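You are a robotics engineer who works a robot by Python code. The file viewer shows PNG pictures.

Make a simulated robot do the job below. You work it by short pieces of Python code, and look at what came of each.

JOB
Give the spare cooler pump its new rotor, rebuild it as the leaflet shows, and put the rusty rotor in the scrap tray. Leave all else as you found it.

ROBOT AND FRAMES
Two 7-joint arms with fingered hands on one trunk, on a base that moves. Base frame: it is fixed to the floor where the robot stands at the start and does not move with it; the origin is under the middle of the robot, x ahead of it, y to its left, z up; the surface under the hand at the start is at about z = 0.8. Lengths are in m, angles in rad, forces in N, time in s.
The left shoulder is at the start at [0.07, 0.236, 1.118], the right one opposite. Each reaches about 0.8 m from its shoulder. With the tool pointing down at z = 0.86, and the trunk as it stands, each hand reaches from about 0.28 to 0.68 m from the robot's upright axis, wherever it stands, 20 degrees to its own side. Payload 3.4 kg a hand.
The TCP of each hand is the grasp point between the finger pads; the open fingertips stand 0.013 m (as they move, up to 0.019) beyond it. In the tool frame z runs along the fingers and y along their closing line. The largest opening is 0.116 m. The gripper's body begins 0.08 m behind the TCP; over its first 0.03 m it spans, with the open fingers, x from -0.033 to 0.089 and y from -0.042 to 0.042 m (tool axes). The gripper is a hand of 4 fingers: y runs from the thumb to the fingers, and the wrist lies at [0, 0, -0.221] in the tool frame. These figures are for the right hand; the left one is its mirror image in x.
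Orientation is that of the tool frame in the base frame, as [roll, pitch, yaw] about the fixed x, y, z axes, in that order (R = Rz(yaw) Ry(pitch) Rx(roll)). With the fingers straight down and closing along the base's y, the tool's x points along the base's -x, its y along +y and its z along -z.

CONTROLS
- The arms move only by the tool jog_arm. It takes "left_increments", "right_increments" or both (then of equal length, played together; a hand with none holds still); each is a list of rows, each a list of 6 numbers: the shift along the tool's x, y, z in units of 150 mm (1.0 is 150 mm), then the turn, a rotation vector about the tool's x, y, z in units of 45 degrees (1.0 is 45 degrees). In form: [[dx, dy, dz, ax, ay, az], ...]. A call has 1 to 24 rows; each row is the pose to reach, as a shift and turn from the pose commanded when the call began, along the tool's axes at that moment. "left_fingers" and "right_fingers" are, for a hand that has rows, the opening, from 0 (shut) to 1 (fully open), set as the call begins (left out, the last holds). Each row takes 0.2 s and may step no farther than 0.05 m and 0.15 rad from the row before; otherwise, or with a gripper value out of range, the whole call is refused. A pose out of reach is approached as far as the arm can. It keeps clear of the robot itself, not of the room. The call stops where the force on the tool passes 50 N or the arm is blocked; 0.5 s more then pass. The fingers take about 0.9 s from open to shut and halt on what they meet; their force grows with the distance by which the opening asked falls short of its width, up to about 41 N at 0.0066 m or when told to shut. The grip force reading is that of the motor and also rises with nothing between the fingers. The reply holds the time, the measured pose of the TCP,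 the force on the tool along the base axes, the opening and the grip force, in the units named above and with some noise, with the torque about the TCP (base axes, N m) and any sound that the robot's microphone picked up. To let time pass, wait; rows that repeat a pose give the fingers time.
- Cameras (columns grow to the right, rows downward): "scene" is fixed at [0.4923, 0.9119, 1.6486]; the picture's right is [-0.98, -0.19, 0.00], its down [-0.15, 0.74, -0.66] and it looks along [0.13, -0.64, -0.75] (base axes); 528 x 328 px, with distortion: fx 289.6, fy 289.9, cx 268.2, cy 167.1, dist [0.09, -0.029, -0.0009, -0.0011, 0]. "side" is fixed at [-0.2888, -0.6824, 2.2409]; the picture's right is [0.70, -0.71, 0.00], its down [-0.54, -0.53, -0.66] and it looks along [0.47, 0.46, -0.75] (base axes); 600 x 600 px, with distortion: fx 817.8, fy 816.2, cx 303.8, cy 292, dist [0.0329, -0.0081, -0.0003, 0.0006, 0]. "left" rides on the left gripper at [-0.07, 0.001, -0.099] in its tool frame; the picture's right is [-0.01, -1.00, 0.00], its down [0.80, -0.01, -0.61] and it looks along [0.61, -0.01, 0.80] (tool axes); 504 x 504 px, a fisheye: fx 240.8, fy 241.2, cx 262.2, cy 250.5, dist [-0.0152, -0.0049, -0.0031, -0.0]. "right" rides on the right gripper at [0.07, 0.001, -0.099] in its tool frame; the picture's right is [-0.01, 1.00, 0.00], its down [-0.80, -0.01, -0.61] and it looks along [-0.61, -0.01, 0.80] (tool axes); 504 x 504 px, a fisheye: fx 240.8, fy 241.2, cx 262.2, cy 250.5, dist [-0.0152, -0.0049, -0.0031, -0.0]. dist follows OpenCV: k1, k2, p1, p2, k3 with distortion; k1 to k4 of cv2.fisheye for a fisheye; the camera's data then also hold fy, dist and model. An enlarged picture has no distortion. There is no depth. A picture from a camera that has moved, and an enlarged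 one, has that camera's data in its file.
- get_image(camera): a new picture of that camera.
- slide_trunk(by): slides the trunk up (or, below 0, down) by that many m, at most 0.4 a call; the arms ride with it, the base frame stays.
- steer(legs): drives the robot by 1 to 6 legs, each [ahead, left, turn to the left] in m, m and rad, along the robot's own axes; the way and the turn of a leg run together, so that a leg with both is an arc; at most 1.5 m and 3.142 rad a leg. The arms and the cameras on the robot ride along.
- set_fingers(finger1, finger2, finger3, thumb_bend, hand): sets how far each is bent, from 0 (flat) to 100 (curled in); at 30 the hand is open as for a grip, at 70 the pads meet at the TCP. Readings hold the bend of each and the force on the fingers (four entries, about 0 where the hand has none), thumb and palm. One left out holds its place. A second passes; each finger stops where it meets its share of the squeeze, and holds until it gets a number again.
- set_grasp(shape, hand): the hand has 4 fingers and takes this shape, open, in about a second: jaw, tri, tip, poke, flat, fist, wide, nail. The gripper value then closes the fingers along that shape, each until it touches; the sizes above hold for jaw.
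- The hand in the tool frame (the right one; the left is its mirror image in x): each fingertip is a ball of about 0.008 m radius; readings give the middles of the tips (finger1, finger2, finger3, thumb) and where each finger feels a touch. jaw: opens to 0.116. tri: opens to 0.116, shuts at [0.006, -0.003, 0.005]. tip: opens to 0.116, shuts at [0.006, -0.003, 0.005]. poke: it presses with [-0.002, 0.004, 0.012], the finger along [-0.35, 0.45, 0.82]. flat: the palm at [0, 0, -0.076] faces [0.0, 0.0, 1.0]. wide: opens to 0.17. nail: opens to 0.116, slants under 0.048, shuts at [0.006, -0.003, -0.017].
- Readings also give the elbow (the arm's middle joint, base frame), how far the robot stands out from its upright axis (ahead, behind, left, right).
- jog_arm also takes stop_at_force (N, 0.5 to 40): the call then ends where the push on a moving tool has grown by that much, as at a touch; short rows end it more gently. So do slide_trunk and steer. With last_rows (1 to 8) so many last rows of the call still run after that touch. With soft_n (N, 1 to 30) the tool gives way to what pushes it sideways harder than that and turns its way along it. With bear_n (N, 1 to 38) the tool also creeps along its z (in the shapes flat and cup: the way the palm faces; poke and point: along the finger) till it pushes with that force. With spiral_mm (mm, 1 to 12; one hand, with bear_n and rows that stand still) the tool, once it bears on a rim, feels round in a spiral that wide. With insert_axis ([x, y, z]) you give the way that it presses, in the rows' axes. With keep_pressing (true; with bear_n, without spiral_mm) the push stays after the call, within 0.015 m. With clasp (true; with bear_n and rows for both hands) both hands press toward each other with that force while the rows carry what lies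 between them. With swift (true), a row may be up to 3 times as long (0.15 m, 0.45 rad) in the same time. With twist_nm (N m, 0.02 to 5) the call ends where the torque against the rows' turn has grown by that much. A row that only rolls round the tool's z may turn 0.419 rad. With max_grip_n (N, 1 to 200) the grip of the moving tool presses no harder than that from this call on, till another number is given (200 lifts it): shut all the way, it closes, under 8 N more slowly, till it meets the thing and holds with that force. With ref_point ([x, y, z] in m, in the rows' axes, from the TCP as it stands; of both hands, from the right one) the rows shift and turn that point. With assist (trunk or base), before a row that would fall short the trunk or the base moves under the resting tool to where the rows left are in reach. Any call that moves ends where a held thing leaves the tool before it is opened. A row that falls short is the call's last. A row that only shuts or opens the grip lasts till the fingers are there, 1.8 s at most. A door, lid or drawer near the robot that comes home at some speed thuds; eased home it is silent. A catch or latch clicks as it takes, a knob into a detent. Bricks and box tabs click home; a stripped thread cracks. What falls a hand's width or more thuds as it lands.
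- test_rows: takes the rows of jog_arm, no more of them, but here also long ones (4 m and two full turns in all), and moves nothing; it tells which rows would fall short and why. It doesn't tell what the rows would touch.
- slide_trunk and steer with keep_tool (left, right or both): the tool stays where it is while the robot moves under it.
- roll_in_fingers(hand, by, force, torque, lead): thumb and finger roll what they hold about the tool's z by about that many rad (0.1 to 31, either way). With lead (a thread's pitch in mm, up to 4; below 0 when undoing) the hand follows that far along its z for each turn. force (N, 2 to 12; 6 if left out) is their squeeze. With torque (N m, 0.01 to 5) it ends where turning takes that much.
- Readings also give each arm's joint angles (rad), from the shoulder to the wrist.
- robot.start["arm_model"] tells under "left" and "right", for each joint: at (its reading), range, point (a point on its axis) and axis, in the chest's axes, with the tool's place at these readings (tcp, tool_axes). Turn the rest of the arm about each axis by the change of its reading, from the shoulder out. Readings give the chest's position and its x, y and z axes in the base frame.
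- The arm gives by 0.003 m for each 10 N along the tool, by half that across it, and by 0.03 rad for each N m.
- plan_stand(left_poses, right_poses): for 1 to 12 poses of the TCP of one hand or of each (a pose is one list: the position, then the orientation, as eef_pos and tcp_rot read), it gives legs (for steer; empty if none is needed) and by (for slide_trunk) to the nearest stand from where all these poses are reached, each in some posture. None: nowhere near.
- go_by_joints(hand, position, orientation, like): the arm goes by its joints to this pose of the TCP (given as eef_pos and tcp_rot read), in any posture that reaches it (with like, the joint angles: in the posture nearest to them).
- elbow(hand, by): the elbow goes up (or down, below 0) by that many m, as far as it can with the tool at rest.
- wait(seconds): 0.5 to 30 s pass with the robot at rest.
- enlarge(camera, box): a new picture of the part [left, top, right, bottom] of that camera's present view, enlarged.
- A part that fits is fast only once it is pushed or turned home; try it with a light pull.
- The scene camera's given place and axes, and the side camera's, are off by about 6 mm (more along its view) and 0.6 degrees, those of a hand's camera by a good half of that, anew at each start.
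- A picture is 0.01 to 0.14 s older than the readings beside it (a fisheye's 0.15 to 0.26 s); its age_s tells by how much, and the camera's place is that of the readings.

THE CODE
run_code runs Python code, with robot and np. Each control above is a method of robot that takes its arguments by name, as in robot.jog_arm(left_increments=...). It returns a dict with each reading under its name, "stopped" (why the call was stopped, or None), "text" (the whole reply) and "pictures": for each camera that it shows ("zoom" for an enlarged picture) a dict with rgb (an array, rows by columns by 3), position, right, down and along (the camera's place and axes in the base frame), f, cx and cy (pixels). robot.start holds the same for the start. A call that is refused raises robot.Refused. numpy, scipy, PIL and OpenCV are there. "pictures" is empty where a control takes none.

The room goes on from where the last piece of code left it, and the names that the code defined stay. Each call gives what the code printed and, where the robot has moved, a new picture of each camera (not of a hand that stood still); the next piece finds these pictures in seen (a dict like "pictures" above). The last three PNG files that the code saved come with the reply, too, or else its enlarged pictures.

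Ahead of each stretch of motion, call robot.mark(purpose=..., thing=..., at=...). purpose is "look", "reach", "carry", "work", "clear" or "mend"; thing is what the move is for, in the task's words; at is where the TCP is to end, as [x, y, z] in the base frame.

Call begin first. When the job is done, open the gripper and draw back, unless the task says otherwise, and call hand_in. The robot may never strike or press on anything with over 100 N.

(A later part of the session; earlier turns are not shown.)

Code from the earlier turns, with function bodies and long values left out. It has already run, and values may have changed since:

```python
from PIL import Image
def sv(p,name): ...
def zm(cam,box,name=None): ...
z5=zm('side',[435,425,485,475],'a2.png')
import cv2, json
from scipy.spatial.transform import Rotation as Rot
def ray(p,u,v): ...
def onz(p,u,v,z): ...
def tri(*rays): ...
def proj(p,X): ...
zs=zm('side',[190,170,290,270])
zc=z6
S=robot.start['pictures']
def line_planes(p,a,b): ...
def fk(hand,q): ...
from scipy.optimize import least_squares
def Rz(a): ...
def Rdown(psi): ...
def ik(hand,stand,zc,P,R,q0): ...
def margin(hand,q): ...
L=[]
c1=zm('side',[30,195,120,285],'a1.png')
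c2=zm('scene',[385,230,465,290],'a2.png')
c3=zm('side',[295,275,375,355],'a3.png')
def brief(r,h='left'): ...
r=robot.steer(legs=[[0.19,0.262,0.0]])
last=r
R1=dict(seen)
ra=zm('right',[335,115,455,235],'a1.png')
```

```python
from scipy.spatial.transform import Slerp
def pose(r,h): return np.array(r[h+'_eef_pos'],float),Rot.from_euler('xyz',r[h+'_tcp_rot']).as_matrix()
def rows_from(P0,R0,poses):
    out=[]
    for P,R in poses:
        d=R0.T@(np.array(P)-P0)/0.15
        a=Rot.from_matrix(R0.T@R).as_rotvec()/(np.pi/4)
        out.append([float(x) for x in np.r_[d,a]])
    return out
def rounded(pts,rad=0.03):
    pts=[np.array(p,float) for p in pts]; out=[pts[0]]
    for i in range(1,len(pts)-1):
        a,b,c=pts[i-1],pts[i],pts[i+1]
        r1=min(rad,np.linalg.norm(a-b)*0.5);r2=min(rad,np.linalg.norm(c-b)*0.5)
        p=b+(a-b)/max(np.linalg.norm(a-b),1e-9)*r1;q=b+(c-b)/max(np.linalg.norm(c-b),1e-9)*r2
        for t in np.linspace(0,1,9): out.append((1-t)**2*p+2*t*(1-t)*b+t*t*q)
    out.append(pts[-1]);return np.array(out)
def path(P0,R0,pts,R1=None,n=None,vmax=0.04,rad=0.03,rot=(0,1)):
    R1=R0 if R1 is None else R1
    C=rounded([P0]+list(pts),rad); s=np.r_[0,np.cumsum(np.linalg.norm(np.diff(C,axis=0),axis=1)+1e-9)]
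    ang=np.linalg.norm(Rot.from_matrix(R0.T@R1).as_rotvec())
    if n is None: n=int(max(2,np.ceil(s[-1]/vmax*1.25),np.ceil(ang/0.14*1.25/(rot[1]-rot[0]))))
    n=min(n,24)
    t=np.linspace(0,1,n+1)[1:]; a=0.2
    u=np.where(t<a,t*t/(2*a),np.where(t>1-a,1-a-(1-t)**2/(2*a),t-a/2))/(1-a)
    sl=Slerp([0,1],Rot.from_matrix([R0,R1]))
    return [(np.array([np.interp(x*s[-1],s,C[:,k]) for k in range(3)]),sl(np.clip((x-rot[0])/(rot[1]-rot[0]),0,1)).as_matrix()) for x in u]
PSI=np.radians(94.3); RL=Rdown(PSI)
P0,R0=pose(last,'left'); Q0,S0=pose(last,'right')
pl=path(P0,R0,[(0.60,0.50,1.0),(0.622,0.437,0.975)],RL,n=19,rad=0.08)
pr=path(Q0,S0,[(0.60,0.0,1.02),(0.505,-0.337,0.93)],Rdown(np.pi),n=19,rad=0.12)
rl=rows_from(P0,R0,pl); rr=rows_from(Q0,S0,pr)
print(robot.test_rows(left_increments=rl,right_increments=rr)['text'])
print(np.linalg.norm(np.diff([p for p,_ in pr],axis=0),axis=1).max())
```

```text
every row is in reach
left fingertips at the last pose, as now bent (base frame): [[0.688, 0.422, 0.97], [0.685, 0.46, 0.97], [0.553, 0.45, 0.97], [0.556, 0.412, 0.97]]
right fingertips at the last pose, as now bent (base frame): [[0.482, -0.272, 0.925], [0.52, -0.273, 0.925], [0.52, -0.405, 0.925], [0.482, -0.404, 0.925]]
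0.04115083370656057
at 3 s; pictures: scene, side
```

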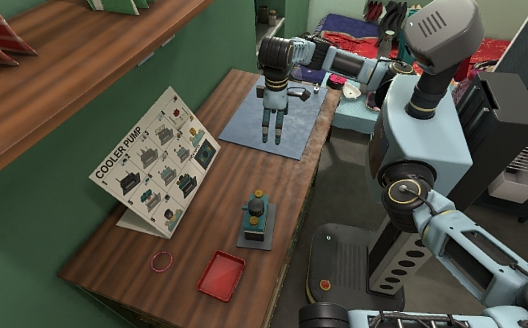

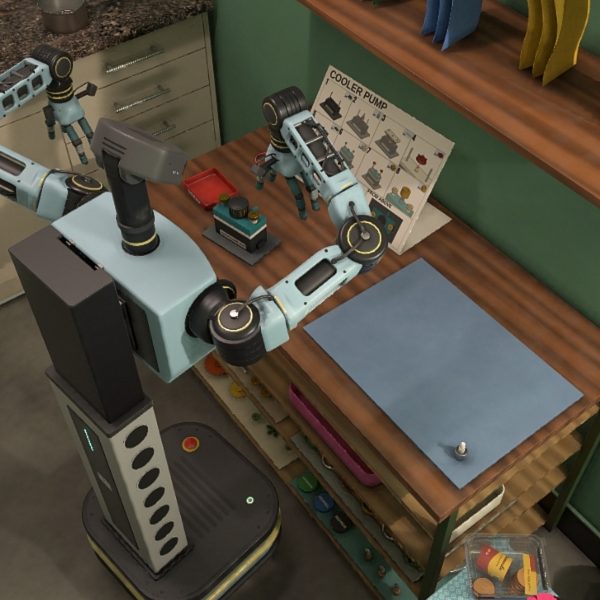

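```python
robot.mark(purpose='reach',thing='strainer of the cooler pump',at=[0.622,0.437,0.975])
r=robot.jog_arm(left_increments=rl,right_increments=rr,left_fingers=0.6); last=r
print(r['text'])
```

```text
time: 7.8
left_eef_pos: [0.6211, 0.4365, 0.9754]
left_tcp_rot: [-3.139, -0.003, 1.644]
left_ft_force: [-0.2, 0.4, -0.8]
left_torque: [0.02, 0.02, 0.0]
left_finger_gap: 0.0704
left_gripper_force: 0.0
left_shape: jaw
left_bend: [46.0, 46.0, 46.0, 46.0]
left_finger forces: [0.0, 0.0, 0.0, 0.0, 0.0, 0.0]
left_fingertips: [[-0.0186, 0.0426, 0.0049], [0.0195, 0.0418, 0.0057], [0.0192, -0.0416, 0.0045], [-0.019, -0.0414, 0.0047]]
left_joint angles: [1.52, 0.84, -1.272, 1.944, 1.635, -1.829, 1.18]
left_elbow: [0.4634, 0.6861, 1.1181]
right_eef_pos: [0.5014, -0.3388, 0.9297]
right_tcp_rot: [3.141, -0.002, 3.136]
right_ft_force: [-0.1, -0.1, -0.4]
right_torque: [0.03, -0.04, 0.0]
right_finger_gap: 0.1158
right_gripper_force: 0.1
right_shape: jaw
right_bend: [30.0, 30.0, 30.0, 30.0]
right_finger forces: [0.0, 0.0, 0.1, 0.0, 0.1, 0.0]
right_fingertips: [[0.019, 0.066, 0.0058], [-0.0181, 0.0662, 0.0044], [-0.0195, -0.0661, 0.0042], [0.0191, -0.0658, 0.0052]]
right_joint angles: [1.703, 1.857, -1.567, 1.632, 1.543, -1.702, -1.791]
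right_elbow: [0.2125, -0.2425, 1.1151]
left joints allow a turn about the tool's z of: [4.189, -1.745]
right joints allow a turn about the tool's z of: [4.712, -1.222]
trunk travel left (down, up): [-0.625, 0.315]
robot x, y, heading: [0.192, 0.2682, -0.001]
stands out: [0.5, 0.263, 0.49, 0.679]
chest position: [0.193, 0.2637, 1.1197]
chest axes: [[1.0, 0.0016, -0.0018], [-0.0016, 1.0, 0.001], [0.0018, -0.001, 1.0]]
at 8 s; pictures: scene, right, left, side
```

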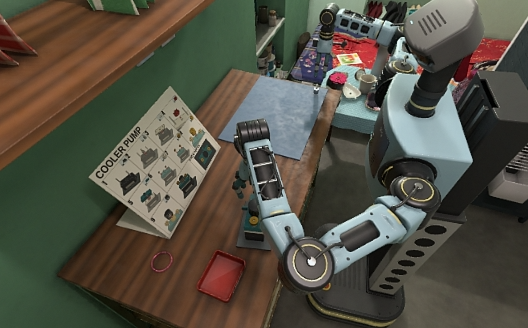

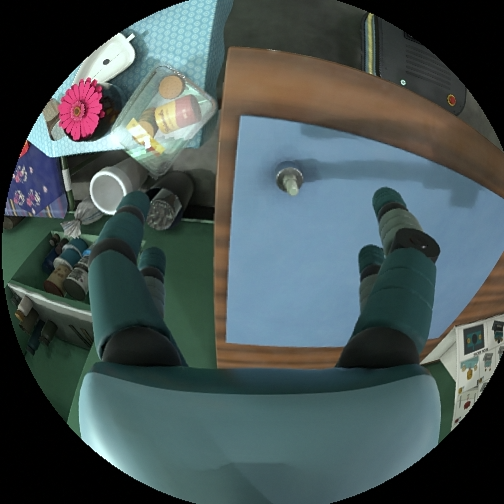

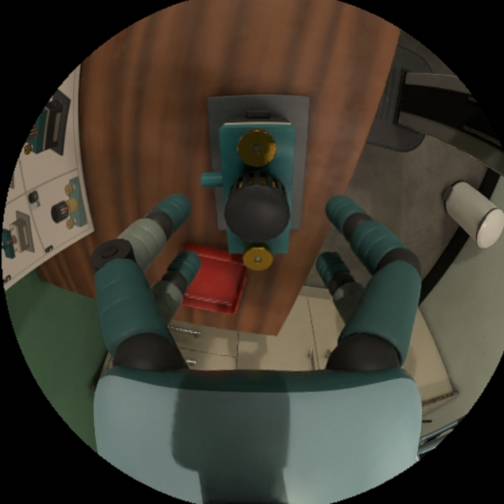

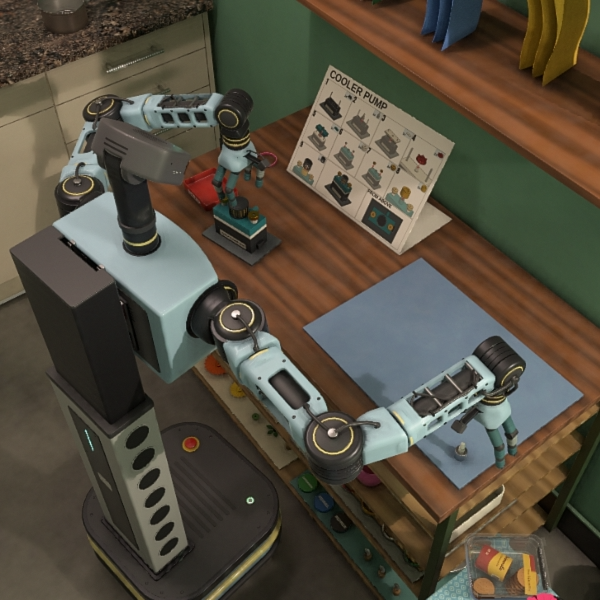

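```python
H1=dict(seen); H1r=last
l1=zm('left',[180,85,340,285],'a1.png')
s1=zm('side',[195,160,290,270],'a2.png')
l1f=zm('left',[140,160,380,300],'a3.png')
for p in (l1,s1,l1f): print({k:v for k,v in p.items() if k!='rgb'})
```

```text
{'position': array([0.6277, 0.3669, 1.0719]), 'right': array([-0.9966, -0.082 ,  0.0013]), 'down': array([-0.0643,  0.7903,  0.6093]), 'along': array([-0.051 ,  0.6072, -0.7929]), 'f': 490.2, 'cx': 258.3, 'cy': 430.2, 'age_s': 0.203}
{'position': array([-0.2888, -0.6824,  2.2409]), 'right': array([ 0.6991, -0.715 ,  0.    ]), 'down': array([-0.5389, -0.527 , -0.6571]), 'along': array([ 0.4698,  0.4594, -0.7538]), 'f': 4457.7, 'cx': 634.0, 'cy': 720.1, 'age_s': 0.104}
{'position': array([0.6277, 0.3669, 1.0719]), 'right': array([-0.9966, -0.082 ,  0.0013]), 'down': array([-0.0643,  0.7903,  0.6093]), 'along': array([-0.051 ,  0.6072, -0.7929]), 'f': 434.1, 'cx': 257.5, 'cy': 297.2, 'age_s': 0.203}
at 8 s; pictures: a1.png, a2.png, a3.png
```

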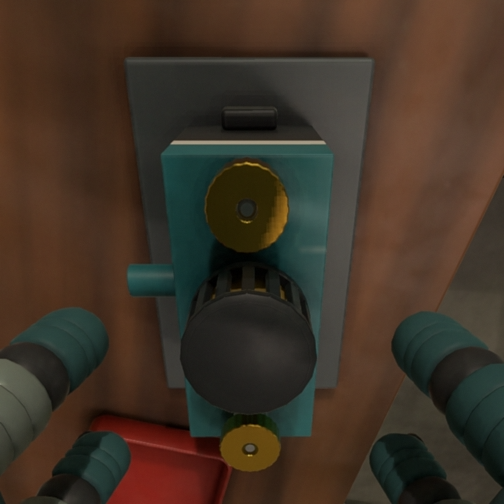

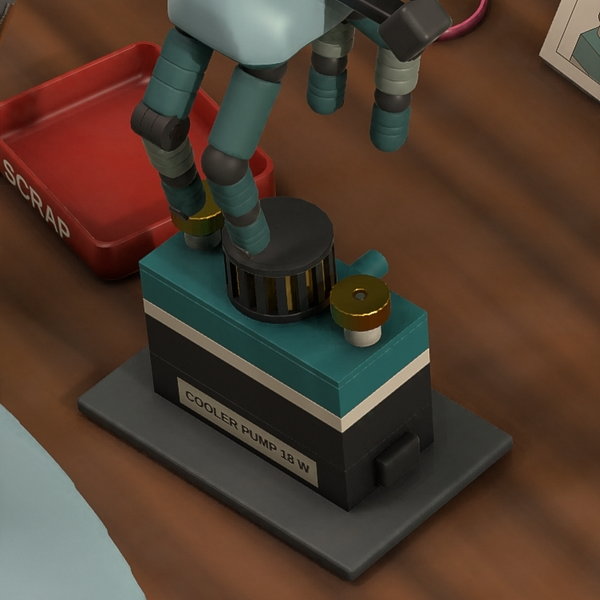

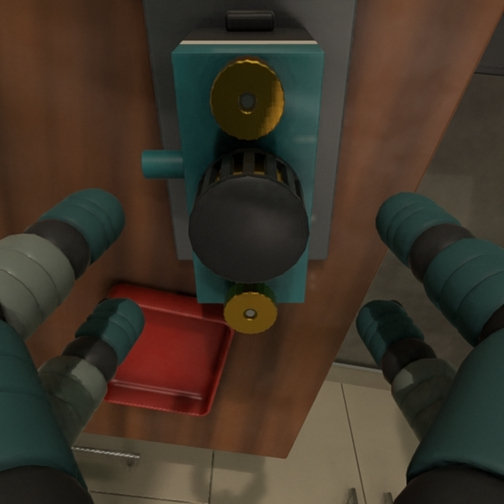

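```python
def camR(p):
    M=np.stack([p['right'],p['down'],p['along']],1); U,_,Vt=np.linalg.svd(M); return U@Vt
PAIRS={'left':[],'right':[]}
def addpair(r,pics):
    for h in ('left','right'):
        if h in pics:
            P,R=pose(r,h); p=pics[h]
            PAIRS[h].append((R.T@(p['position']-P),R.T@camR(p)))
r_steer={'left_eef_pos':[0.4327,0.8133,1.0033],'left_tcp_rot':[-3.138,-0.003,-3.141],'right_eef_pos':[0.6033,0.2587,1.0787],'right_tcp_rot':[-3.139,-0.003,-3.137]}
addpair(robot.start,S);addpair(r_steer,R1);addpair(H1r,H1)
for h in PAIRS:
    for t,R in PAIRS[h]: print(h,t,Rot.from_matrix(R).as_euler('zyx'))
print(list(H1r['pictures'].keys()))
for k in H1r['pictures']: print(k,H1r['pictures'][k]['position'],H1[k]['position'])
def circ(img,c,r,col=(255,0,0)):
    cv2.circle(img,(int(round(c[0]*16)),int(round(c[1]*16))),int(round(r*16)),col,1,cv2.LINE_AA,4)
def up(p,k=2):
    q=dict(p);q['rgb']=cv2.resize(p['rgb'],None,fx=k,fy=k,interpolation=cv2.INTER_CUBIC)
    q['f']=p['f']*k;q['cx']=(p['cx']+0.5)*k-0.5;q['cy']=(p['cy']+0.5)*k-0.5
    if 'fy' in p:q['fy']=p['fy']*k
    return q
P,R=pose(H1r,'left'); tips=np.array(H1r['left_fingertips'])@R.T+P
for p,n in ((l1f,'a1.png'),(zm('side',[205,160,275,215]),'a2.png')):
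    q=up(p);im=q['rgb'].copy()
    for X in tips:
        c=proj(q,X)[0];circ(im,c,q['f']*0.008/((X-q['position'])@q['along']));circ(im,c,1)
    Image.fromarray(im).save(n)
```

```text
left [-0.0707  0.0016 -0.0985] [-1.5808  0.6511  0.0051]
left [-0.0697  0.0028 -0.0984] [-1.5835  0.6525  0.007 ]
left [-0.0696  0.0012 -0.0967] [-1.582   0.6522  0.0055]
right [ 0.0692  0.0002 -0.1001] [ 1.5862 -0.6523  0.0109]
right [ 0.0713  0.0004 -0.0995] [ 1.5859 -0.652   0.0096]
right [ 0.0712  0.0021 -0.1002] [ 1.5809 -0.6538  0.0043]
[]
at 8 s; pictures: a1.png, a2.png
```

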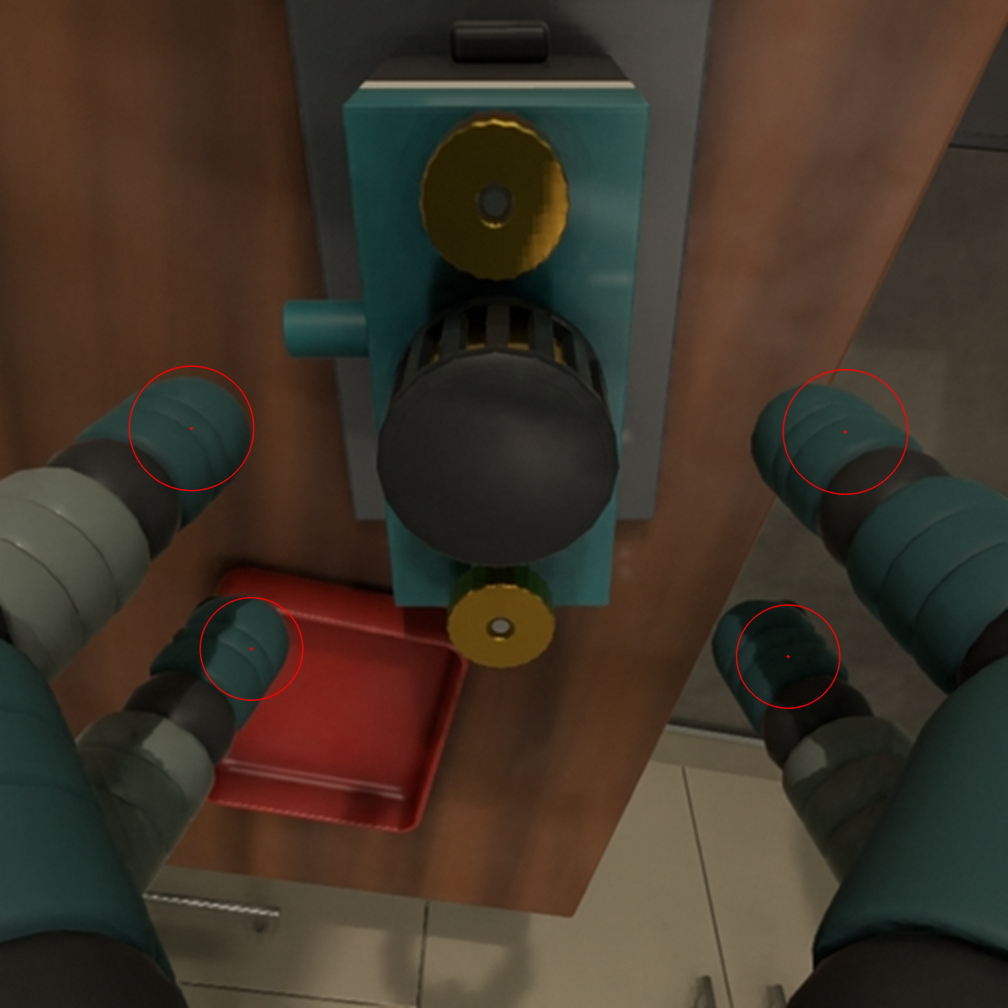

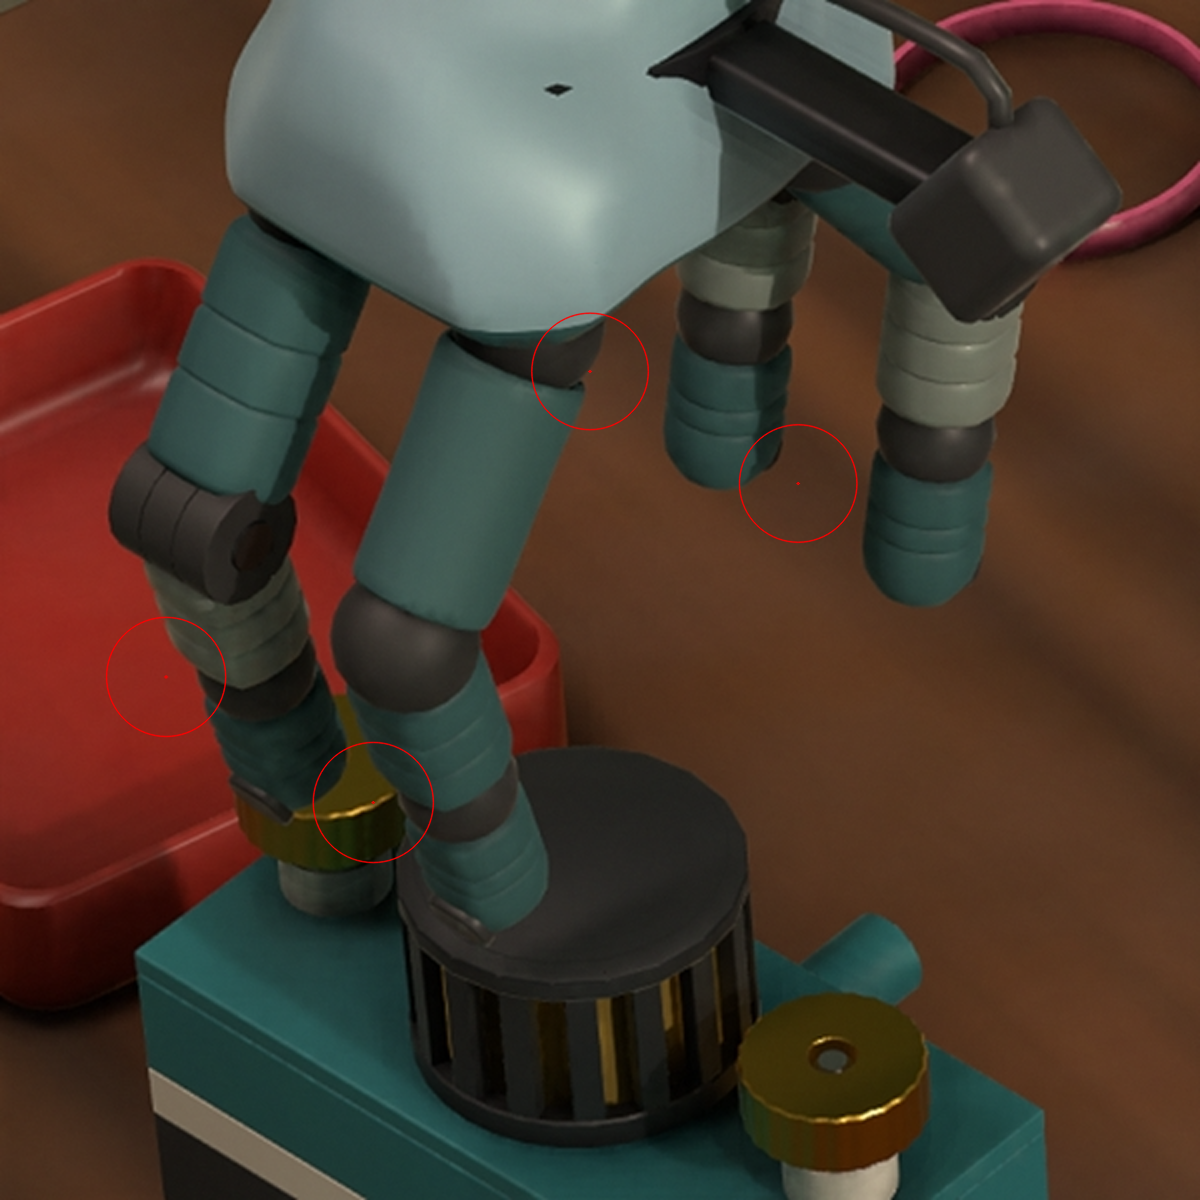

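```python
MT={'left':np.array([-0.070,0.0012,-0.0986]),'right':np.array([0.070,0.0012,-0.0992])}
MR={h:Rot.from_matrix([R for _,R in PAIRS[h]]).mean().as_matrix() for h in PAIRS}
def toolpose(p,h):
    R=camR(p)@MR[h].T; return np.array(p['position'])-R@MT[h],R
CAL={k:np.zeros(6) for k in ('side','scene','left','right')}
def cal(p,name,C=None):
    c=(CAL if C is None else C)[name]; R=camR(p); q=dict(p)
    q['position']=np.array(p['position'])+R@c[:3]; R2=R@Rot.from_rotvec(c[3:]).as_matrix()
    q['right'],q['down'],q['along']=R2.T; return q
s2=up(zm('side',[205,160,275,215])); l2=up(l1f)
def tipsw(pic,h,tp):
    P,R=toolpose(pic,h); return np.array(tp)@R.T+P
T1=tipsw(H1['left'],'left',[[-0.019,0.0425,0.005],[0.019,0.0425,0.005],[0.019,-0.0425,0.005],[-0.019,-0.0425,0.005]])
OPEN_L=[[-0.019,0.066,0.005],[0.019,0.066,0.005],[0.019,-0.066,0.005],[-0.019,-0.066,0.005]]
OPEN_R=[[0.019,0.066,0.005],[-0.019,0.066,0.005],[-0.019,-0.066,0.005],[0.019,-0.066,0.005]]
T0L=tipsw(S['left'],'left',OPEN_L);T0R=tipsw(S['right'],'right',OPEN_R)
for nm,p,T in (('c1',c1,T0L),('c2',c2,T0L),('c3',c3,T0R)): print(nm,proj(p,T))
rf=zm('right',[100,170,430,300],'a1.png'); print(proj(rf,tipsw(H1['right'],'right',OPEN_R)))
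s3=zm('side',[440,400,540,480],'a2.png'); print(proj(s3,tipsw(H1['right'],'right',OPEN_R)))
r2=zm('right',[260,150,320,210],'a3.png')
print(toolpose(S['left'],'left')[0],toolpose(R1['left'],'left')[0],toolpose(H1['left'],'left')[0],Rot.from_matrix(toolpose(H1['left'],'left')[1]).as_euler('xyz'))
```

```text
c1 [[170.0544 150.7368]
 [ 71.7339 208.6535]
 [309.9634 414.4788]
 [409.2768 352.4078]]
c2 [[117.7565 256.2212]
 [215.7126 274.5825]
 [179.7149 -11.4333]
 [ 93.2621 -25.7978]]
c3 [[-144.8726  162.1989]
 [ -38.2274   81.4227]
 [ 343.6407  362.7681]
 [ 237.2376  450.2694]]
[[411.8218 217.6496]
 [384.5403 291.5215]
 [106.3392 293.7853]
 [ 77.1866 220.9362]]
[[-36.1112 151.6657]
 [ 39.1587  78.7014]
 [383.2859 335.909 ]
 [309.0795 414.9524]]
[0.2424 0.5487 1.0024] [0.4324 0.8148 1.0032] [0.6211 0.4369 0.9735] [-3.1393 -0.0033  1.6439]
at 8 s; pictures: a1.png, a2.png, a3.png
```

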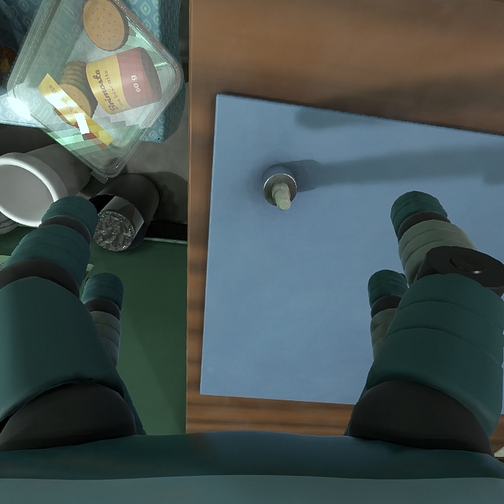

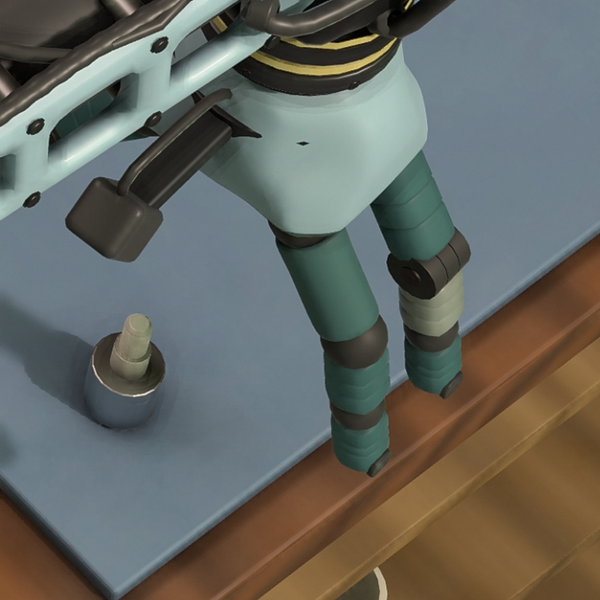

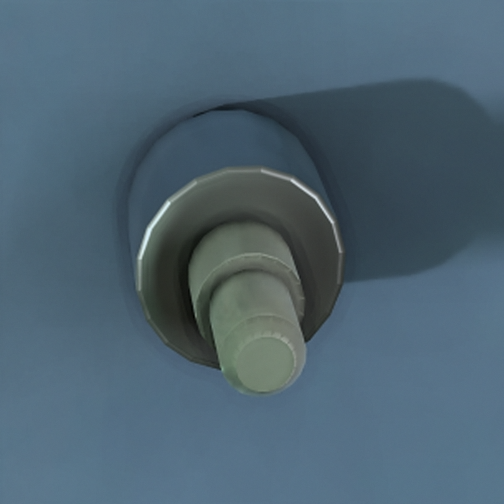

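```python
OBS=[] # (pic,camname,key or xyz,(u,v),sigma px)
def ob(p,n,d,s=1.5):
    for k,uv in d: OBS.append((p,n,k,uv,s))
ob(l1,'left',[('pBR',(126,59)),('pFR',(373,60)),('pFL',(336,389)),('pBL',(168,388)),('cBR',(163,153)),('cFR',(333,154)),('cFL',(312,437)),('cBL',(191,436)),('nR',(246,209)),('nL',(250,449))],1.2)
ob(s1,'side',[('pFL',(78,405)),('pFR',(352,573)),('pBR',(513,440)),('cFL',(139,262)),('cFR',(338,385)),('cBR',(428,313)),('nR',(360,294))],1.2)
ob(zs,'side',[('nR',(381,265)),('nL',(204,160)),('cap',(291,194)),('cFL',(138,226)),('cFR',(359,361)),('cBR',(457,283))],1.2)
ob(s2,'side',[('cap',(575,862))],4)
ob(zc,'scene',[('nR',(258,62)),('nL',(238,174)),('cap',(248,108)),('pFR',(331,107)),('pFL',(309,295)),('pBR',(203,95)),('pBL',(166,280)),('cFL',(278,209)),('cFR',(298,71)),('cBR',(224,65)),('cBL',(197,202))],1.2)
ob(ra,'right',[('nR',(119,330)),('nL',(316,312)),('cFR',(77,252)),('cFL',(333,237)),('cBR',(65,366)),('pFR',(2,189)),('pFL',(292,157))],2.5)
ob(s2,'side',zip(T1,[(922,548),(722,432),(288,752),(490,868)]),6)
ob(l2,'left',zip(T1,[(190,437),(240,648),(763,650),(812,443)]),6)
ob(c1,'side',[(T0L[1],(115,228)),(T0L[2],(355,436)),(T0L[3],(451,375))],5)
ob(c2,'scene',[(T0L[0],(116,264)),(T0L[1],(214,283))],5)
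ob(c3,'side',[(T0R[2],(393,395)),(T0R[3],(288,482))],5)
T1R=tipsw(H1['right'],'right',OPEN_R)
ob(s3,'side',[(T1R[2],(433,367)),(T1R[3],(360,444))],5)
ob(rf,'right',zip(T1R,[(417,217),(388,289),(103,293),(71,222)]),4)
ob(r2,'right',[('rtop',(265,363))],4); ob(z5,'side',[('rtop',(337,226))],4)
ob(rf,'right',[('mFR',(217,94)),('mBR',(201,393))],1.5); ob(s3,'side',[('mFR',(117,595))],3)
ob(S['side'],'side',[('mBR',(583,396))],1); ob(S['scene'],'scene',[('mBR',(261,76)),('mFR',(328,88))],1)
names=['cx','cy','yaw','zp','pw','pl','zc','cw','cl','st','zn','zcap']
g0=np.array([0.622,0.435,0.075,0.8,0.055,0.085,0.88,0.03,0.06,0.048,0.903,0.914])
FREE={'rtop':[0.5,-0.33,0.85],'mFR':[0.45,-0.37,0.8],'mBR':[0.8,-0.42,0.8]}
def model(g):
    G=dict(zip(names,g)); M={}
    def W(x,y,z): return np.array([G['cx'],G['cy'],0])+Rz(G['yaw'])@np.array([x,y,z])
    for k,(sx,sy) in {'FR':(-1,-1),'FL':(-1,1),'BR':(1,-1),'BL':(1,1)}.items():
        M['p'+k]=W(sx*G['pw'],sy*G['pl'],G['zp']); M['c'+k]=W(sx*G['cw'],sy*G['cl'],G['zc'])
    M['nR']=W(0,-G['st'],G['zn']);M['nL']=W(0,G['st'],G['zn']);M['cap']=W(0,0,G['zcap']);return M
def solveBA(verbose=True):
    cams=['side','scene','left','right']; fk_=list(FREE)
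    def unpack(x):
        C={c:x[6*i:6*i+6] for i,c in enumerate(cams)}; M=model(x[24:36])
        for i,k in enumerate(fk_): M[k]=x[36+3*i:39+3*i]
        return C,M
    def f(x):
        C,M=unpack(x);res=[]
        for p,n,k,uv,s in OBS:
            X=M[k] if isinstance(k,str) else k
            res+=list((proj(cal(p,n,C),X)[0]-uv)/s)
        for c in cams:
            sg=(np.array([.005,.005,.009,.008,.008,.008]) if c in('side','scene') else np.array([.003,.003,.004,.005,.005,.005]))
            res+=list(C[c]/sg)
        return np.array(res)
    x0=np.r_[np.concatenate([CAL[c] for c in cams]),g0,np.concatenate([FREE[k] for k in fk_])]
    s=least_squares(f,x0,x_scale=1e-3); C,M=unpack(s.x); sd=np.sqrt(np.diag(np.linalg.inv(s.jac.T@s.jac)))
    for i,c in enumerate(cams): CAL[c]=C[c]; print(c,C[c],sd[6*i:6*i+6])
    G=dict(zip(names,s.x[24:36])); print({k:round(float(v),4) for k,v in G.items()},sd[24:36])
    for k in fk_: print(k,M[k])
    rr=s.fun[:2*len(OBS)].reshape(-1,2)
    print('rms',np.sqrt((rr**2).mean()))
    if verbose:
        for (p,n,k,uv,sg),e in zip(OBS,rr):
            if np.abs(e).max()>1.2: print(n,k,uv,(e*sg).round(1))
    return G,M
G,M=solveBA()
```

```text
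side [ 0.0019  0.0012  0.0101  0.0052 -0.0098 -0.0014] [0.0029 0.0029 0.0021 0.0016 0.0016 0.0011]
scene [ 0.0028 -0.0037  0.001  -0.0073 -0.005  -0.0068] [0.003  0.0026 0.0021 0.0029 0.0032 0.0029]
left [ 0.0025 -0.0006 -0.0057  0.0048  0.0035 -0.0015] [0.0006 0.0005 0.0008 0.0026 0.0028 0.0026]
right [-0.0001  0.0007  0.0025 -0.0019  0.0031  0.004 ] [0.0009 0.0009 0.0011 0.0034 0.0032 0.0029]
{'cx': 0.6212, 'cy': 0.4479, 'yaw': 0.085, 'zp': 0.8082, 'pw': 0.054, 'pl': 0.0841, 'zc': 0.8906, 'cw': 0.0287, 'cl': 0.0599, 'st': 0.0478, 'zn': 0.9145, 'zcap': 0.9234} [0.0004 0.0006 0.0022 0.0009 0.0002 0.0002 0.0007 0.0002 0.0002 0.0002
 0.0008 0.0008]
rtop [ 0.5056 -0.3128  0.8611]
mFR [ 0.4517 -0.3542  0.8096]
mBR [ 0.8027 -0.4036  0.8072]
rms 0.733429763241865
left pFL (336, 389) [ 0.1 -1.6]
left cBR (163, 153) [-1.5 -0.3]
left cFL (312, 437) [-1.4 -0.3]
side pFL (78, 405) [ 0.2 -2.7]
side cFR (338, 385) [ 1.5 -1.7]
side cFL (138, 226) [-0.   2.6]
scene pFL (309, 295) [-0.6  1.8]
right cFR (77, 252) [8.9 7.7]
at 8 s; pictures: none, as the robot has not moved
```

```python
EST={}
def meas(r,h):
    P,R=pose(r,h)
    pic=robot.get_image(camera=h)['pictures'][h]
    PAIRS[h].append((R.T@(pic['position']-P),R.T@camR(pic)))
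    P2,R2=toolpose(pic,h)
    return (P+P2)/2,Rot.from_matrix([R,R2]).mean().as_matrix(),P-P2
for h in ('left','right'):
    P,R=pose(H1r,h);P2,R2=toolpose(H1[h],h)
    EST[h]={'P':(P+P2)/2,'R':Rot.from_matrix([R,R2]).mean().as_matrix(),'v':0.0006**2,'vr':0.002**2}
LOG=[]
def upd(r,h,Pt=None,Rt=None,dist=0.0):
    E=EST[h]; Pm,Rm,d=meas(r,h)
    Pp=E['P'] if Pt is None else np.array(Pt); Rp=E['R'] if Rt is None else Rt
    v=E['v']+(0.0002+0.004*dist)**2; vr=E['vr']+(0.0005+0.006*dist)**2
    if r['stopped'] or np.linalg.norm(Pm-Pp)>0.003: v=1.0
    if np.linalg.norm(Rot.from_matrix(Rm@Rp.T).as_rotvec())>0.012: vr=1.0
    k=v/(v+0.0006**2); kr=vr/(vr+0.002**2)
    E['P']=Pp+k*(Pm-Pp);E['v']=(1-k)*v
    E['R']=Rot.from_rotvec(kr*Rot.from_matrix(Rm@Rp.T).as_rotvec()).as_matrix()@Rp;E['vr']=(1-kr)*vr
    LOG.append((h,r))
    print('  est',E['P'],Rot.from_matrix(E['R']).as_euler('xyz'),'meas-pred',(Pm-Pp)*1000,'rd-cam',d*1000)
def move(h,pts,R1=None,fingers=None,n=None,vmax=0.04,rad=0.03,rot=(0,1),pre=0,post=0,**kw):
    global last
    E=EST[h];P0,R0=E['P'].copy(),E['R'].copy()
    ps=path(P0,R0,pts,R1,n=n,vmax=vmax,rad=rad,rot=rot)
    ps=[(P0,R0)]*pre+ps+[ps[-1]]*post
    a={h+'_increments':rows_from(P0,R0,ps)}
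    if fingers is not None:a[h+'_fingers']=float(fingers)
    r=robot.jog_arm(**a,**kw); last=r; brief(r,h)
    extra=[l for l in r['text'].split('\n') if not l.startswith(('left_','right_','time','trunk','robot x','stands','chest','left joints','right joints'))]
    if extra: print('  >>',extra)
    upd(r,h,ps[-1][0],ps[-1][1],np.linalg.norm(ps[-1][0]-P0)); return r
def grip(h,f,n=1,**kw):
    global last
    r=robot.jog_arm(**{h+'_increments':[[0]*6]*n,h+'_fingers':float(f)},**kw); last=r; brief(r,h)
    extra=[l for l in r['text'].split('\n') if not l.startswith(('left_','right_','time','trunk','robot x','stands','chest','left joints','right joints'))]
    if extra: print('  >>',extra)
    print('  tips',r[h+'_fingertips'])
    upd(r,h); return r
def zc_(cam,X,half,name=None):
    p=robot.get_image(camera=cam)['pictures'][cam]
    u,v=proj(cal(p,cam),X)[0]; H,W=p['rgb'].shape[:2]
    hw=half*W/H if cam=='scene' else half
    b=[int(max(0,u-hw)),int(max(0,v-half)),int(min(W,u+hw)),int(min(H,v+half))]
    return zm(cam,b,name)
PSI=np.pi/2+G['yaw']; RL=Rdown(PSI)
def PW(u,v,z): return np.array([G['cx'],G['cy'],0])+Rz(G['yaw'])@np.array([u,v,z])
robot.mark(purpose='reach',thing='strainer of the cooler pump',at=PW(0,0,0.918).tolist())
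r=move('left',[PW(0,0,0.95),PW(0,0,0.918)],RL,vmax=0.02)
l3=zm('left',[150,130,370,330],'a1.png'); s4=zc_('side',PW(0,0,0.91),35,'a2.png')
```

```text
t 9.2 stop None | left pos [0.62, 0.4469, 0.9192] rot [3.138, 0.0, 1.66] F [-0.1, 1.4, 0.2] T [-0.02, -0.01, 0.0] gap 0.0704 grip 0.2 ff [0.0, 0.0, 0.1, 0.0, 0.1, 0.0]
  est [0.6206 0.4479 0.9188] [3.1403 0.0006 1.6577] meas-pred [-1.1011  0.0013  1.3246] rd-cam [-0.2698 -1.9219 -0.2492]
at 9 s; pictures: scene, left, side, a1.png, a2.png
```

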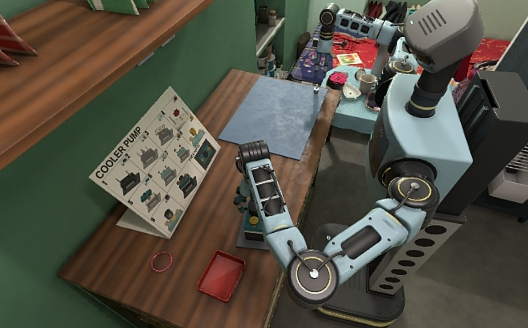

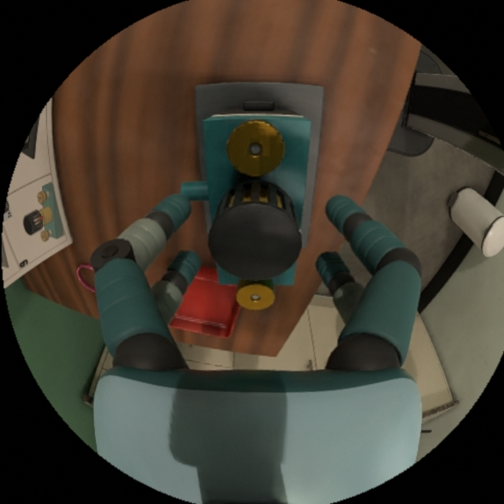

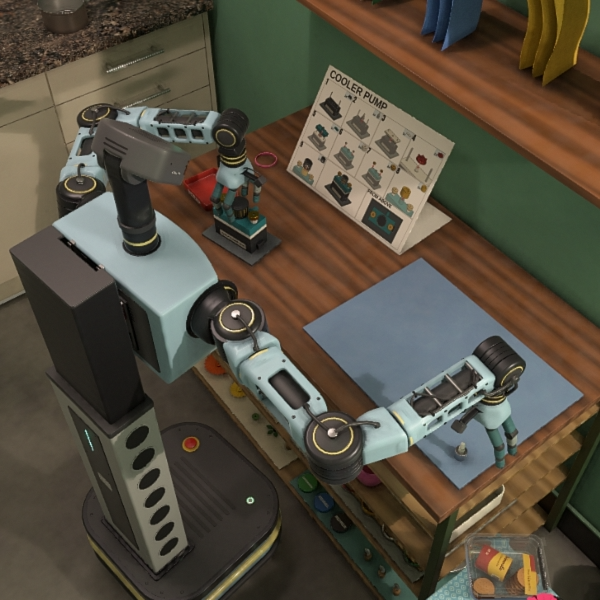

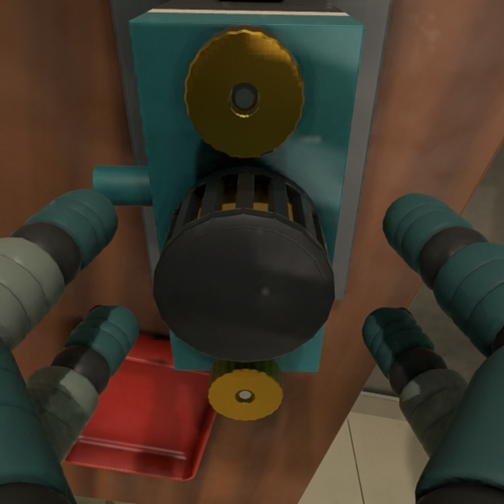

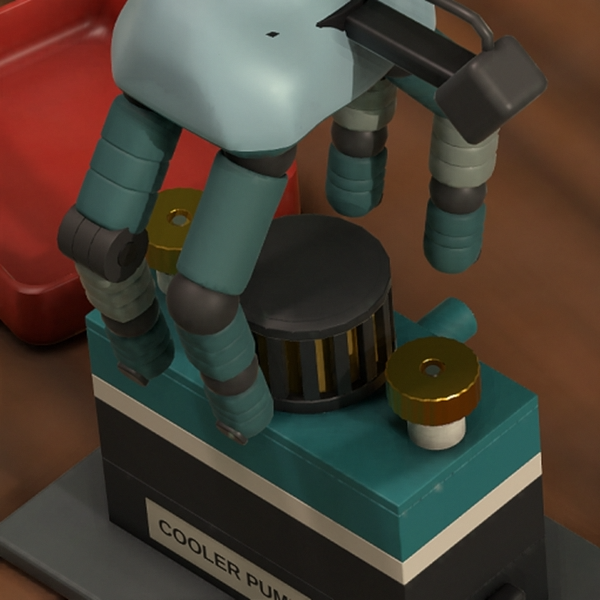

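```python
robot.mark(purpose='work',thing='strainer: pull it off',at=PW(0.0007,0,0.962).tolist())
r=grip('left',0.0,max_grip_n=10)
l4=zm('left',[150,130,370,330],'a1.png')
GP={'strainer':EST['left']['P'].copy()}
r=move('left',[EST['left']['P']+[0,0,0.044]],n=8,stop_at_force=8)
l5=zm('left',[150,130,370,330],'a2.png'); s5=zc_('side',PW(0,0,0.925),35,'a3.png')
```

```text
t 11.5 stop None | left pos [0.6205, 0.4468, 0.9187] rot [3.138, 0.0, 1.66] F [3.0, 0.1, 0.0] T [0.03, 0.01, 0.02] gap 0.0309 grip 7.6 ff [7.9, 8.0, 6.8, 0.0, 7.4, 0.0]
  tips [[-0.0192, 0.0252, 0.0047], [0.0191, 0.0244, 0.0056], [0.0189, -0.0218, 0.0054], [-0.0191, -0.0222, 0.0031]]
  est [0.6204 0.448  0.919 ] [3.1397 0.0008 1.6583] meas-pred [-0.3605  0.3066  0.3755] rd-cam [ 0.5752 -2.7341 -0.9465]
t 13.9 stop None | left pos [0.6215, 0.4472, 0.9611] rot [3.136, 0.0, 1.66] F [0.2, 0.2, -1.4] T [-0.01, 0.01, 0.0] gap 0.0312 grip 6.7 ff [7.3, 7.7, 7.2, 0.0, 7.6, 0.0]
  >> ['heard: pop']
  est [0.6208 0.4477 0.9623] [3.1388 0.0008 1.6588] meas-pred [ 0.8513 -0.6439 -1.3625] rd-cam [ 0.4517 -0.2885 -0.9831]
at 14 s; pictures: scene, left, side, a1.png, a2.png, a3.png
```

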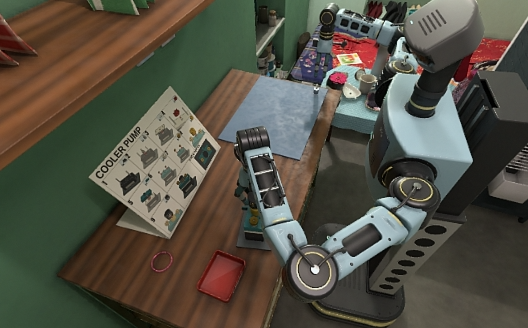

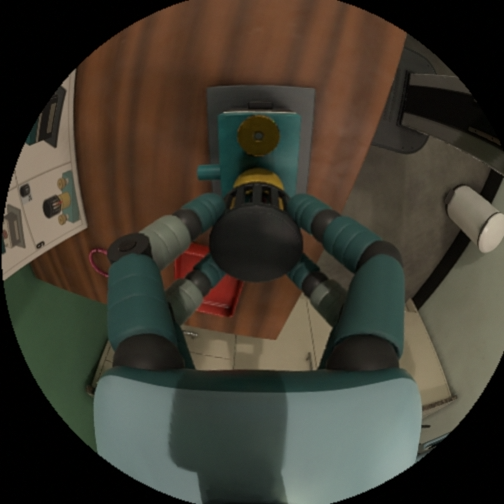

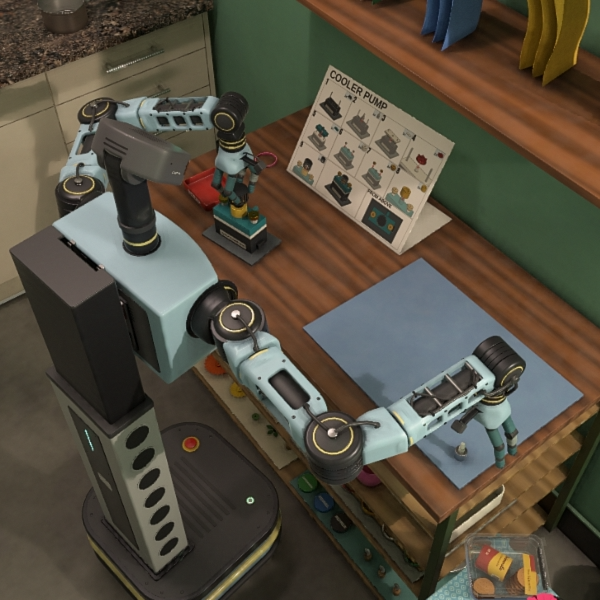

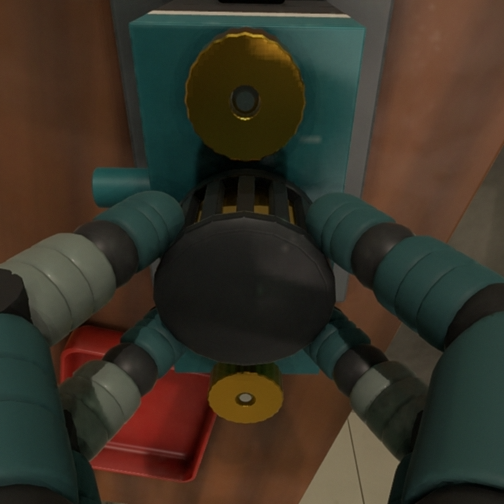

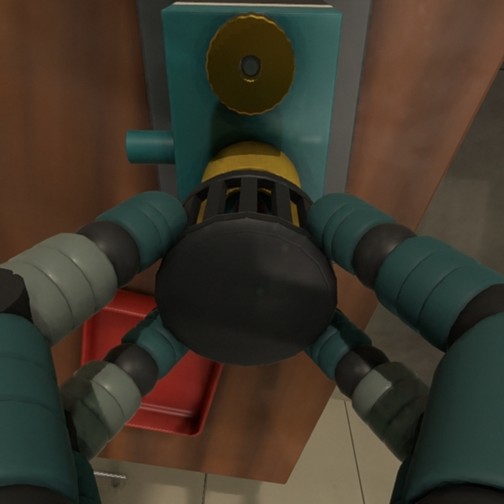

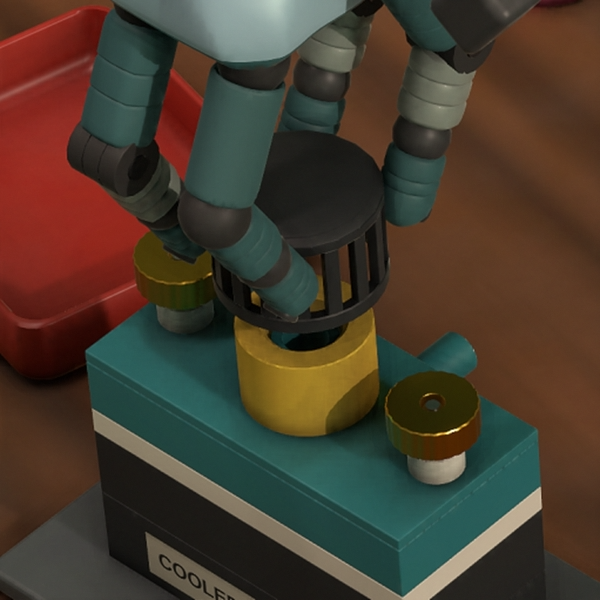

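```python
SP={}
tgt=np.array([0.765,0.485,0.8284])
robot.mark(purpose='carry',thing='strainer',at=tgt.tolist())
r=move('left',[(0.70,0.465,0.972),(tgt[0],tgt[1],0.95),tgt+[0,0,0.007]],rad=0.04,vmax=0.035)
r=move('left',[tgt+[0,0,-0.005]],n=6,stop_at_force=2.5)
l6=zm('left',[150,130,370,330],'a1.png'); s6=zc_('side',tgt,35,'a2.png')
```

```text
t 16.4 stop None | left pos [0.7654, 0.4862, 0.836] rot [3.138, 0.0, 1.658] F [0.1, 0.1, 0.1] T [-0.02, 0.0, 0.01] gap 0.0303 grip 7.2 ff [7.5, 7.6, 7.3, 0.0, 7.9, 0.0]
  est [0.7648 0.4864 0.836 ] [3.1385 0.001  1.6586] meas-pred [-0.263   1.8075  0.8148] rd-cam [ 1.3259 -1.215  -0.4296]
t 18.2 stop stopped in row 6 (left hand): the force on the tool changed by as much as was asked; the commanded pose now lies on the row's line, as far along as the tool got | left pos [0.7653, 0.4852, 0.8268] rot [3.138, 0.0, 1.66] F [-0.6, -0.1, 1.4] T [-0.02, -0.01, 0.02] gap 0.0296 grip 8.6 ff [8.9, 8.4, 8.6, 0.1, 8.6, 0.1]
  >> ["stopped in row 6 (left hand): the force on the tool changed by as much as was asked; the commanded pose now lies on the row's line, as far along as the tool got"]
  est [0.7647 0.4852 0.8267] [3.1383 0.001  1.6587] meas-pred [-0.3336  0.192   3.3335] rd-cam [1.2673 0.0159 0.133 ]
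at 18 s; pictures: scene, left, side, a1.png, a2.png
```

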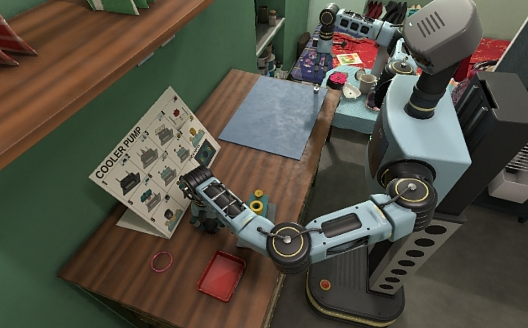

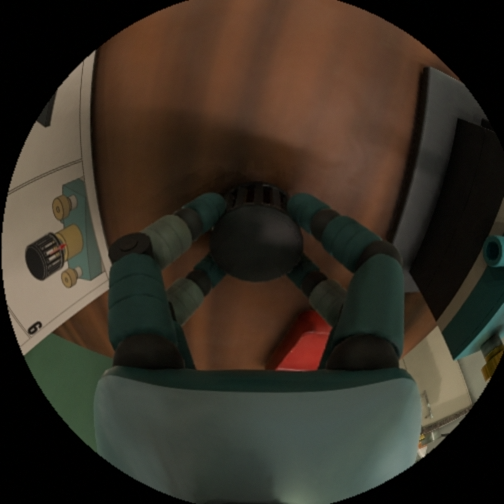

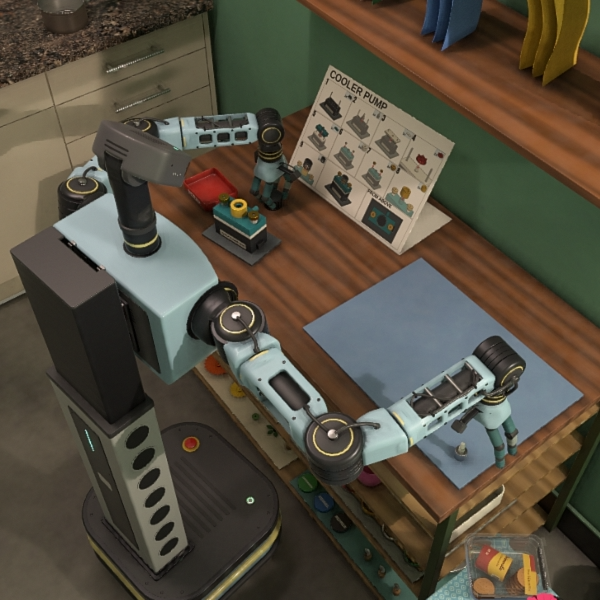

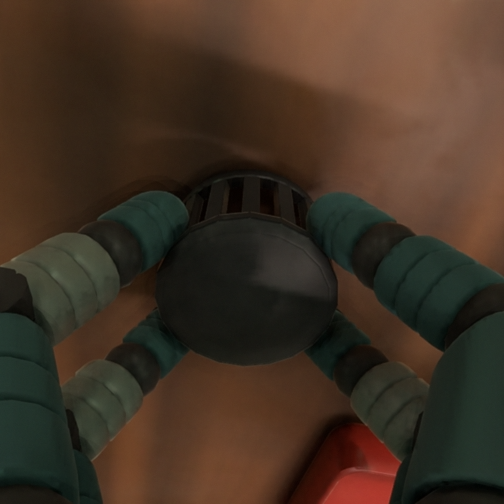

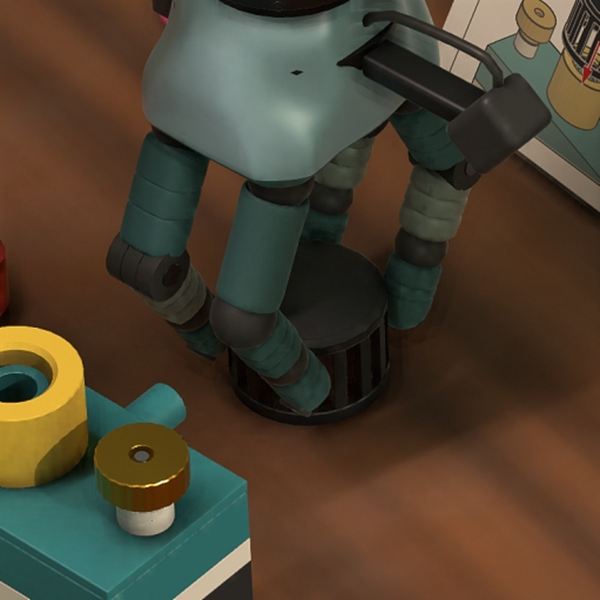

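```python
SP['strainer']=EST['left']['P'].copy()
def ring(c,r,n=72):
    t=np.linspace(0,2*np.pi,n+1); return np.array(c)+r*np.stack([np.cos(t),np.sin(t),0*t],1)
def overlay(p,cam,curves,name,k=2,gain=1.0):
    q=up(cal(p,cam),k); im=np.clip(q['rgb'].astype(float)*gain,0,255).astype(np.uint8)
    for c in curves:
        uv=proj(q,c)
        if len(uv)==1: circ(im,uv[0],2,(255,0,255))
        else: cv2.polylines(im,[np.round(uv*16).astype(np.int32)],False,(255,0,255),1,cv2.LINE_AA,4)
    Image.fromarray(im).save(name)
s7=zc_('side',PW(0,0,0.9),28)
overlay(s7,'side',[ring(PW(0,0,0.8906),0.019),ring(PW(0,0,0.9166),0.019),ring(PW(0,0,0.9166),0.011),ring(PW(0,-G['st'],0.9145),0.013),ring(PW(0,-G['st'],0.9045),0.013),ring(PW(0,-G['st'],0.8906),0.0075),ring(PW(0,G['st'],0.9145),0.013)],'a1.png',gain=1.3)
```

```text
at 18 s; pictures: a1.png
```

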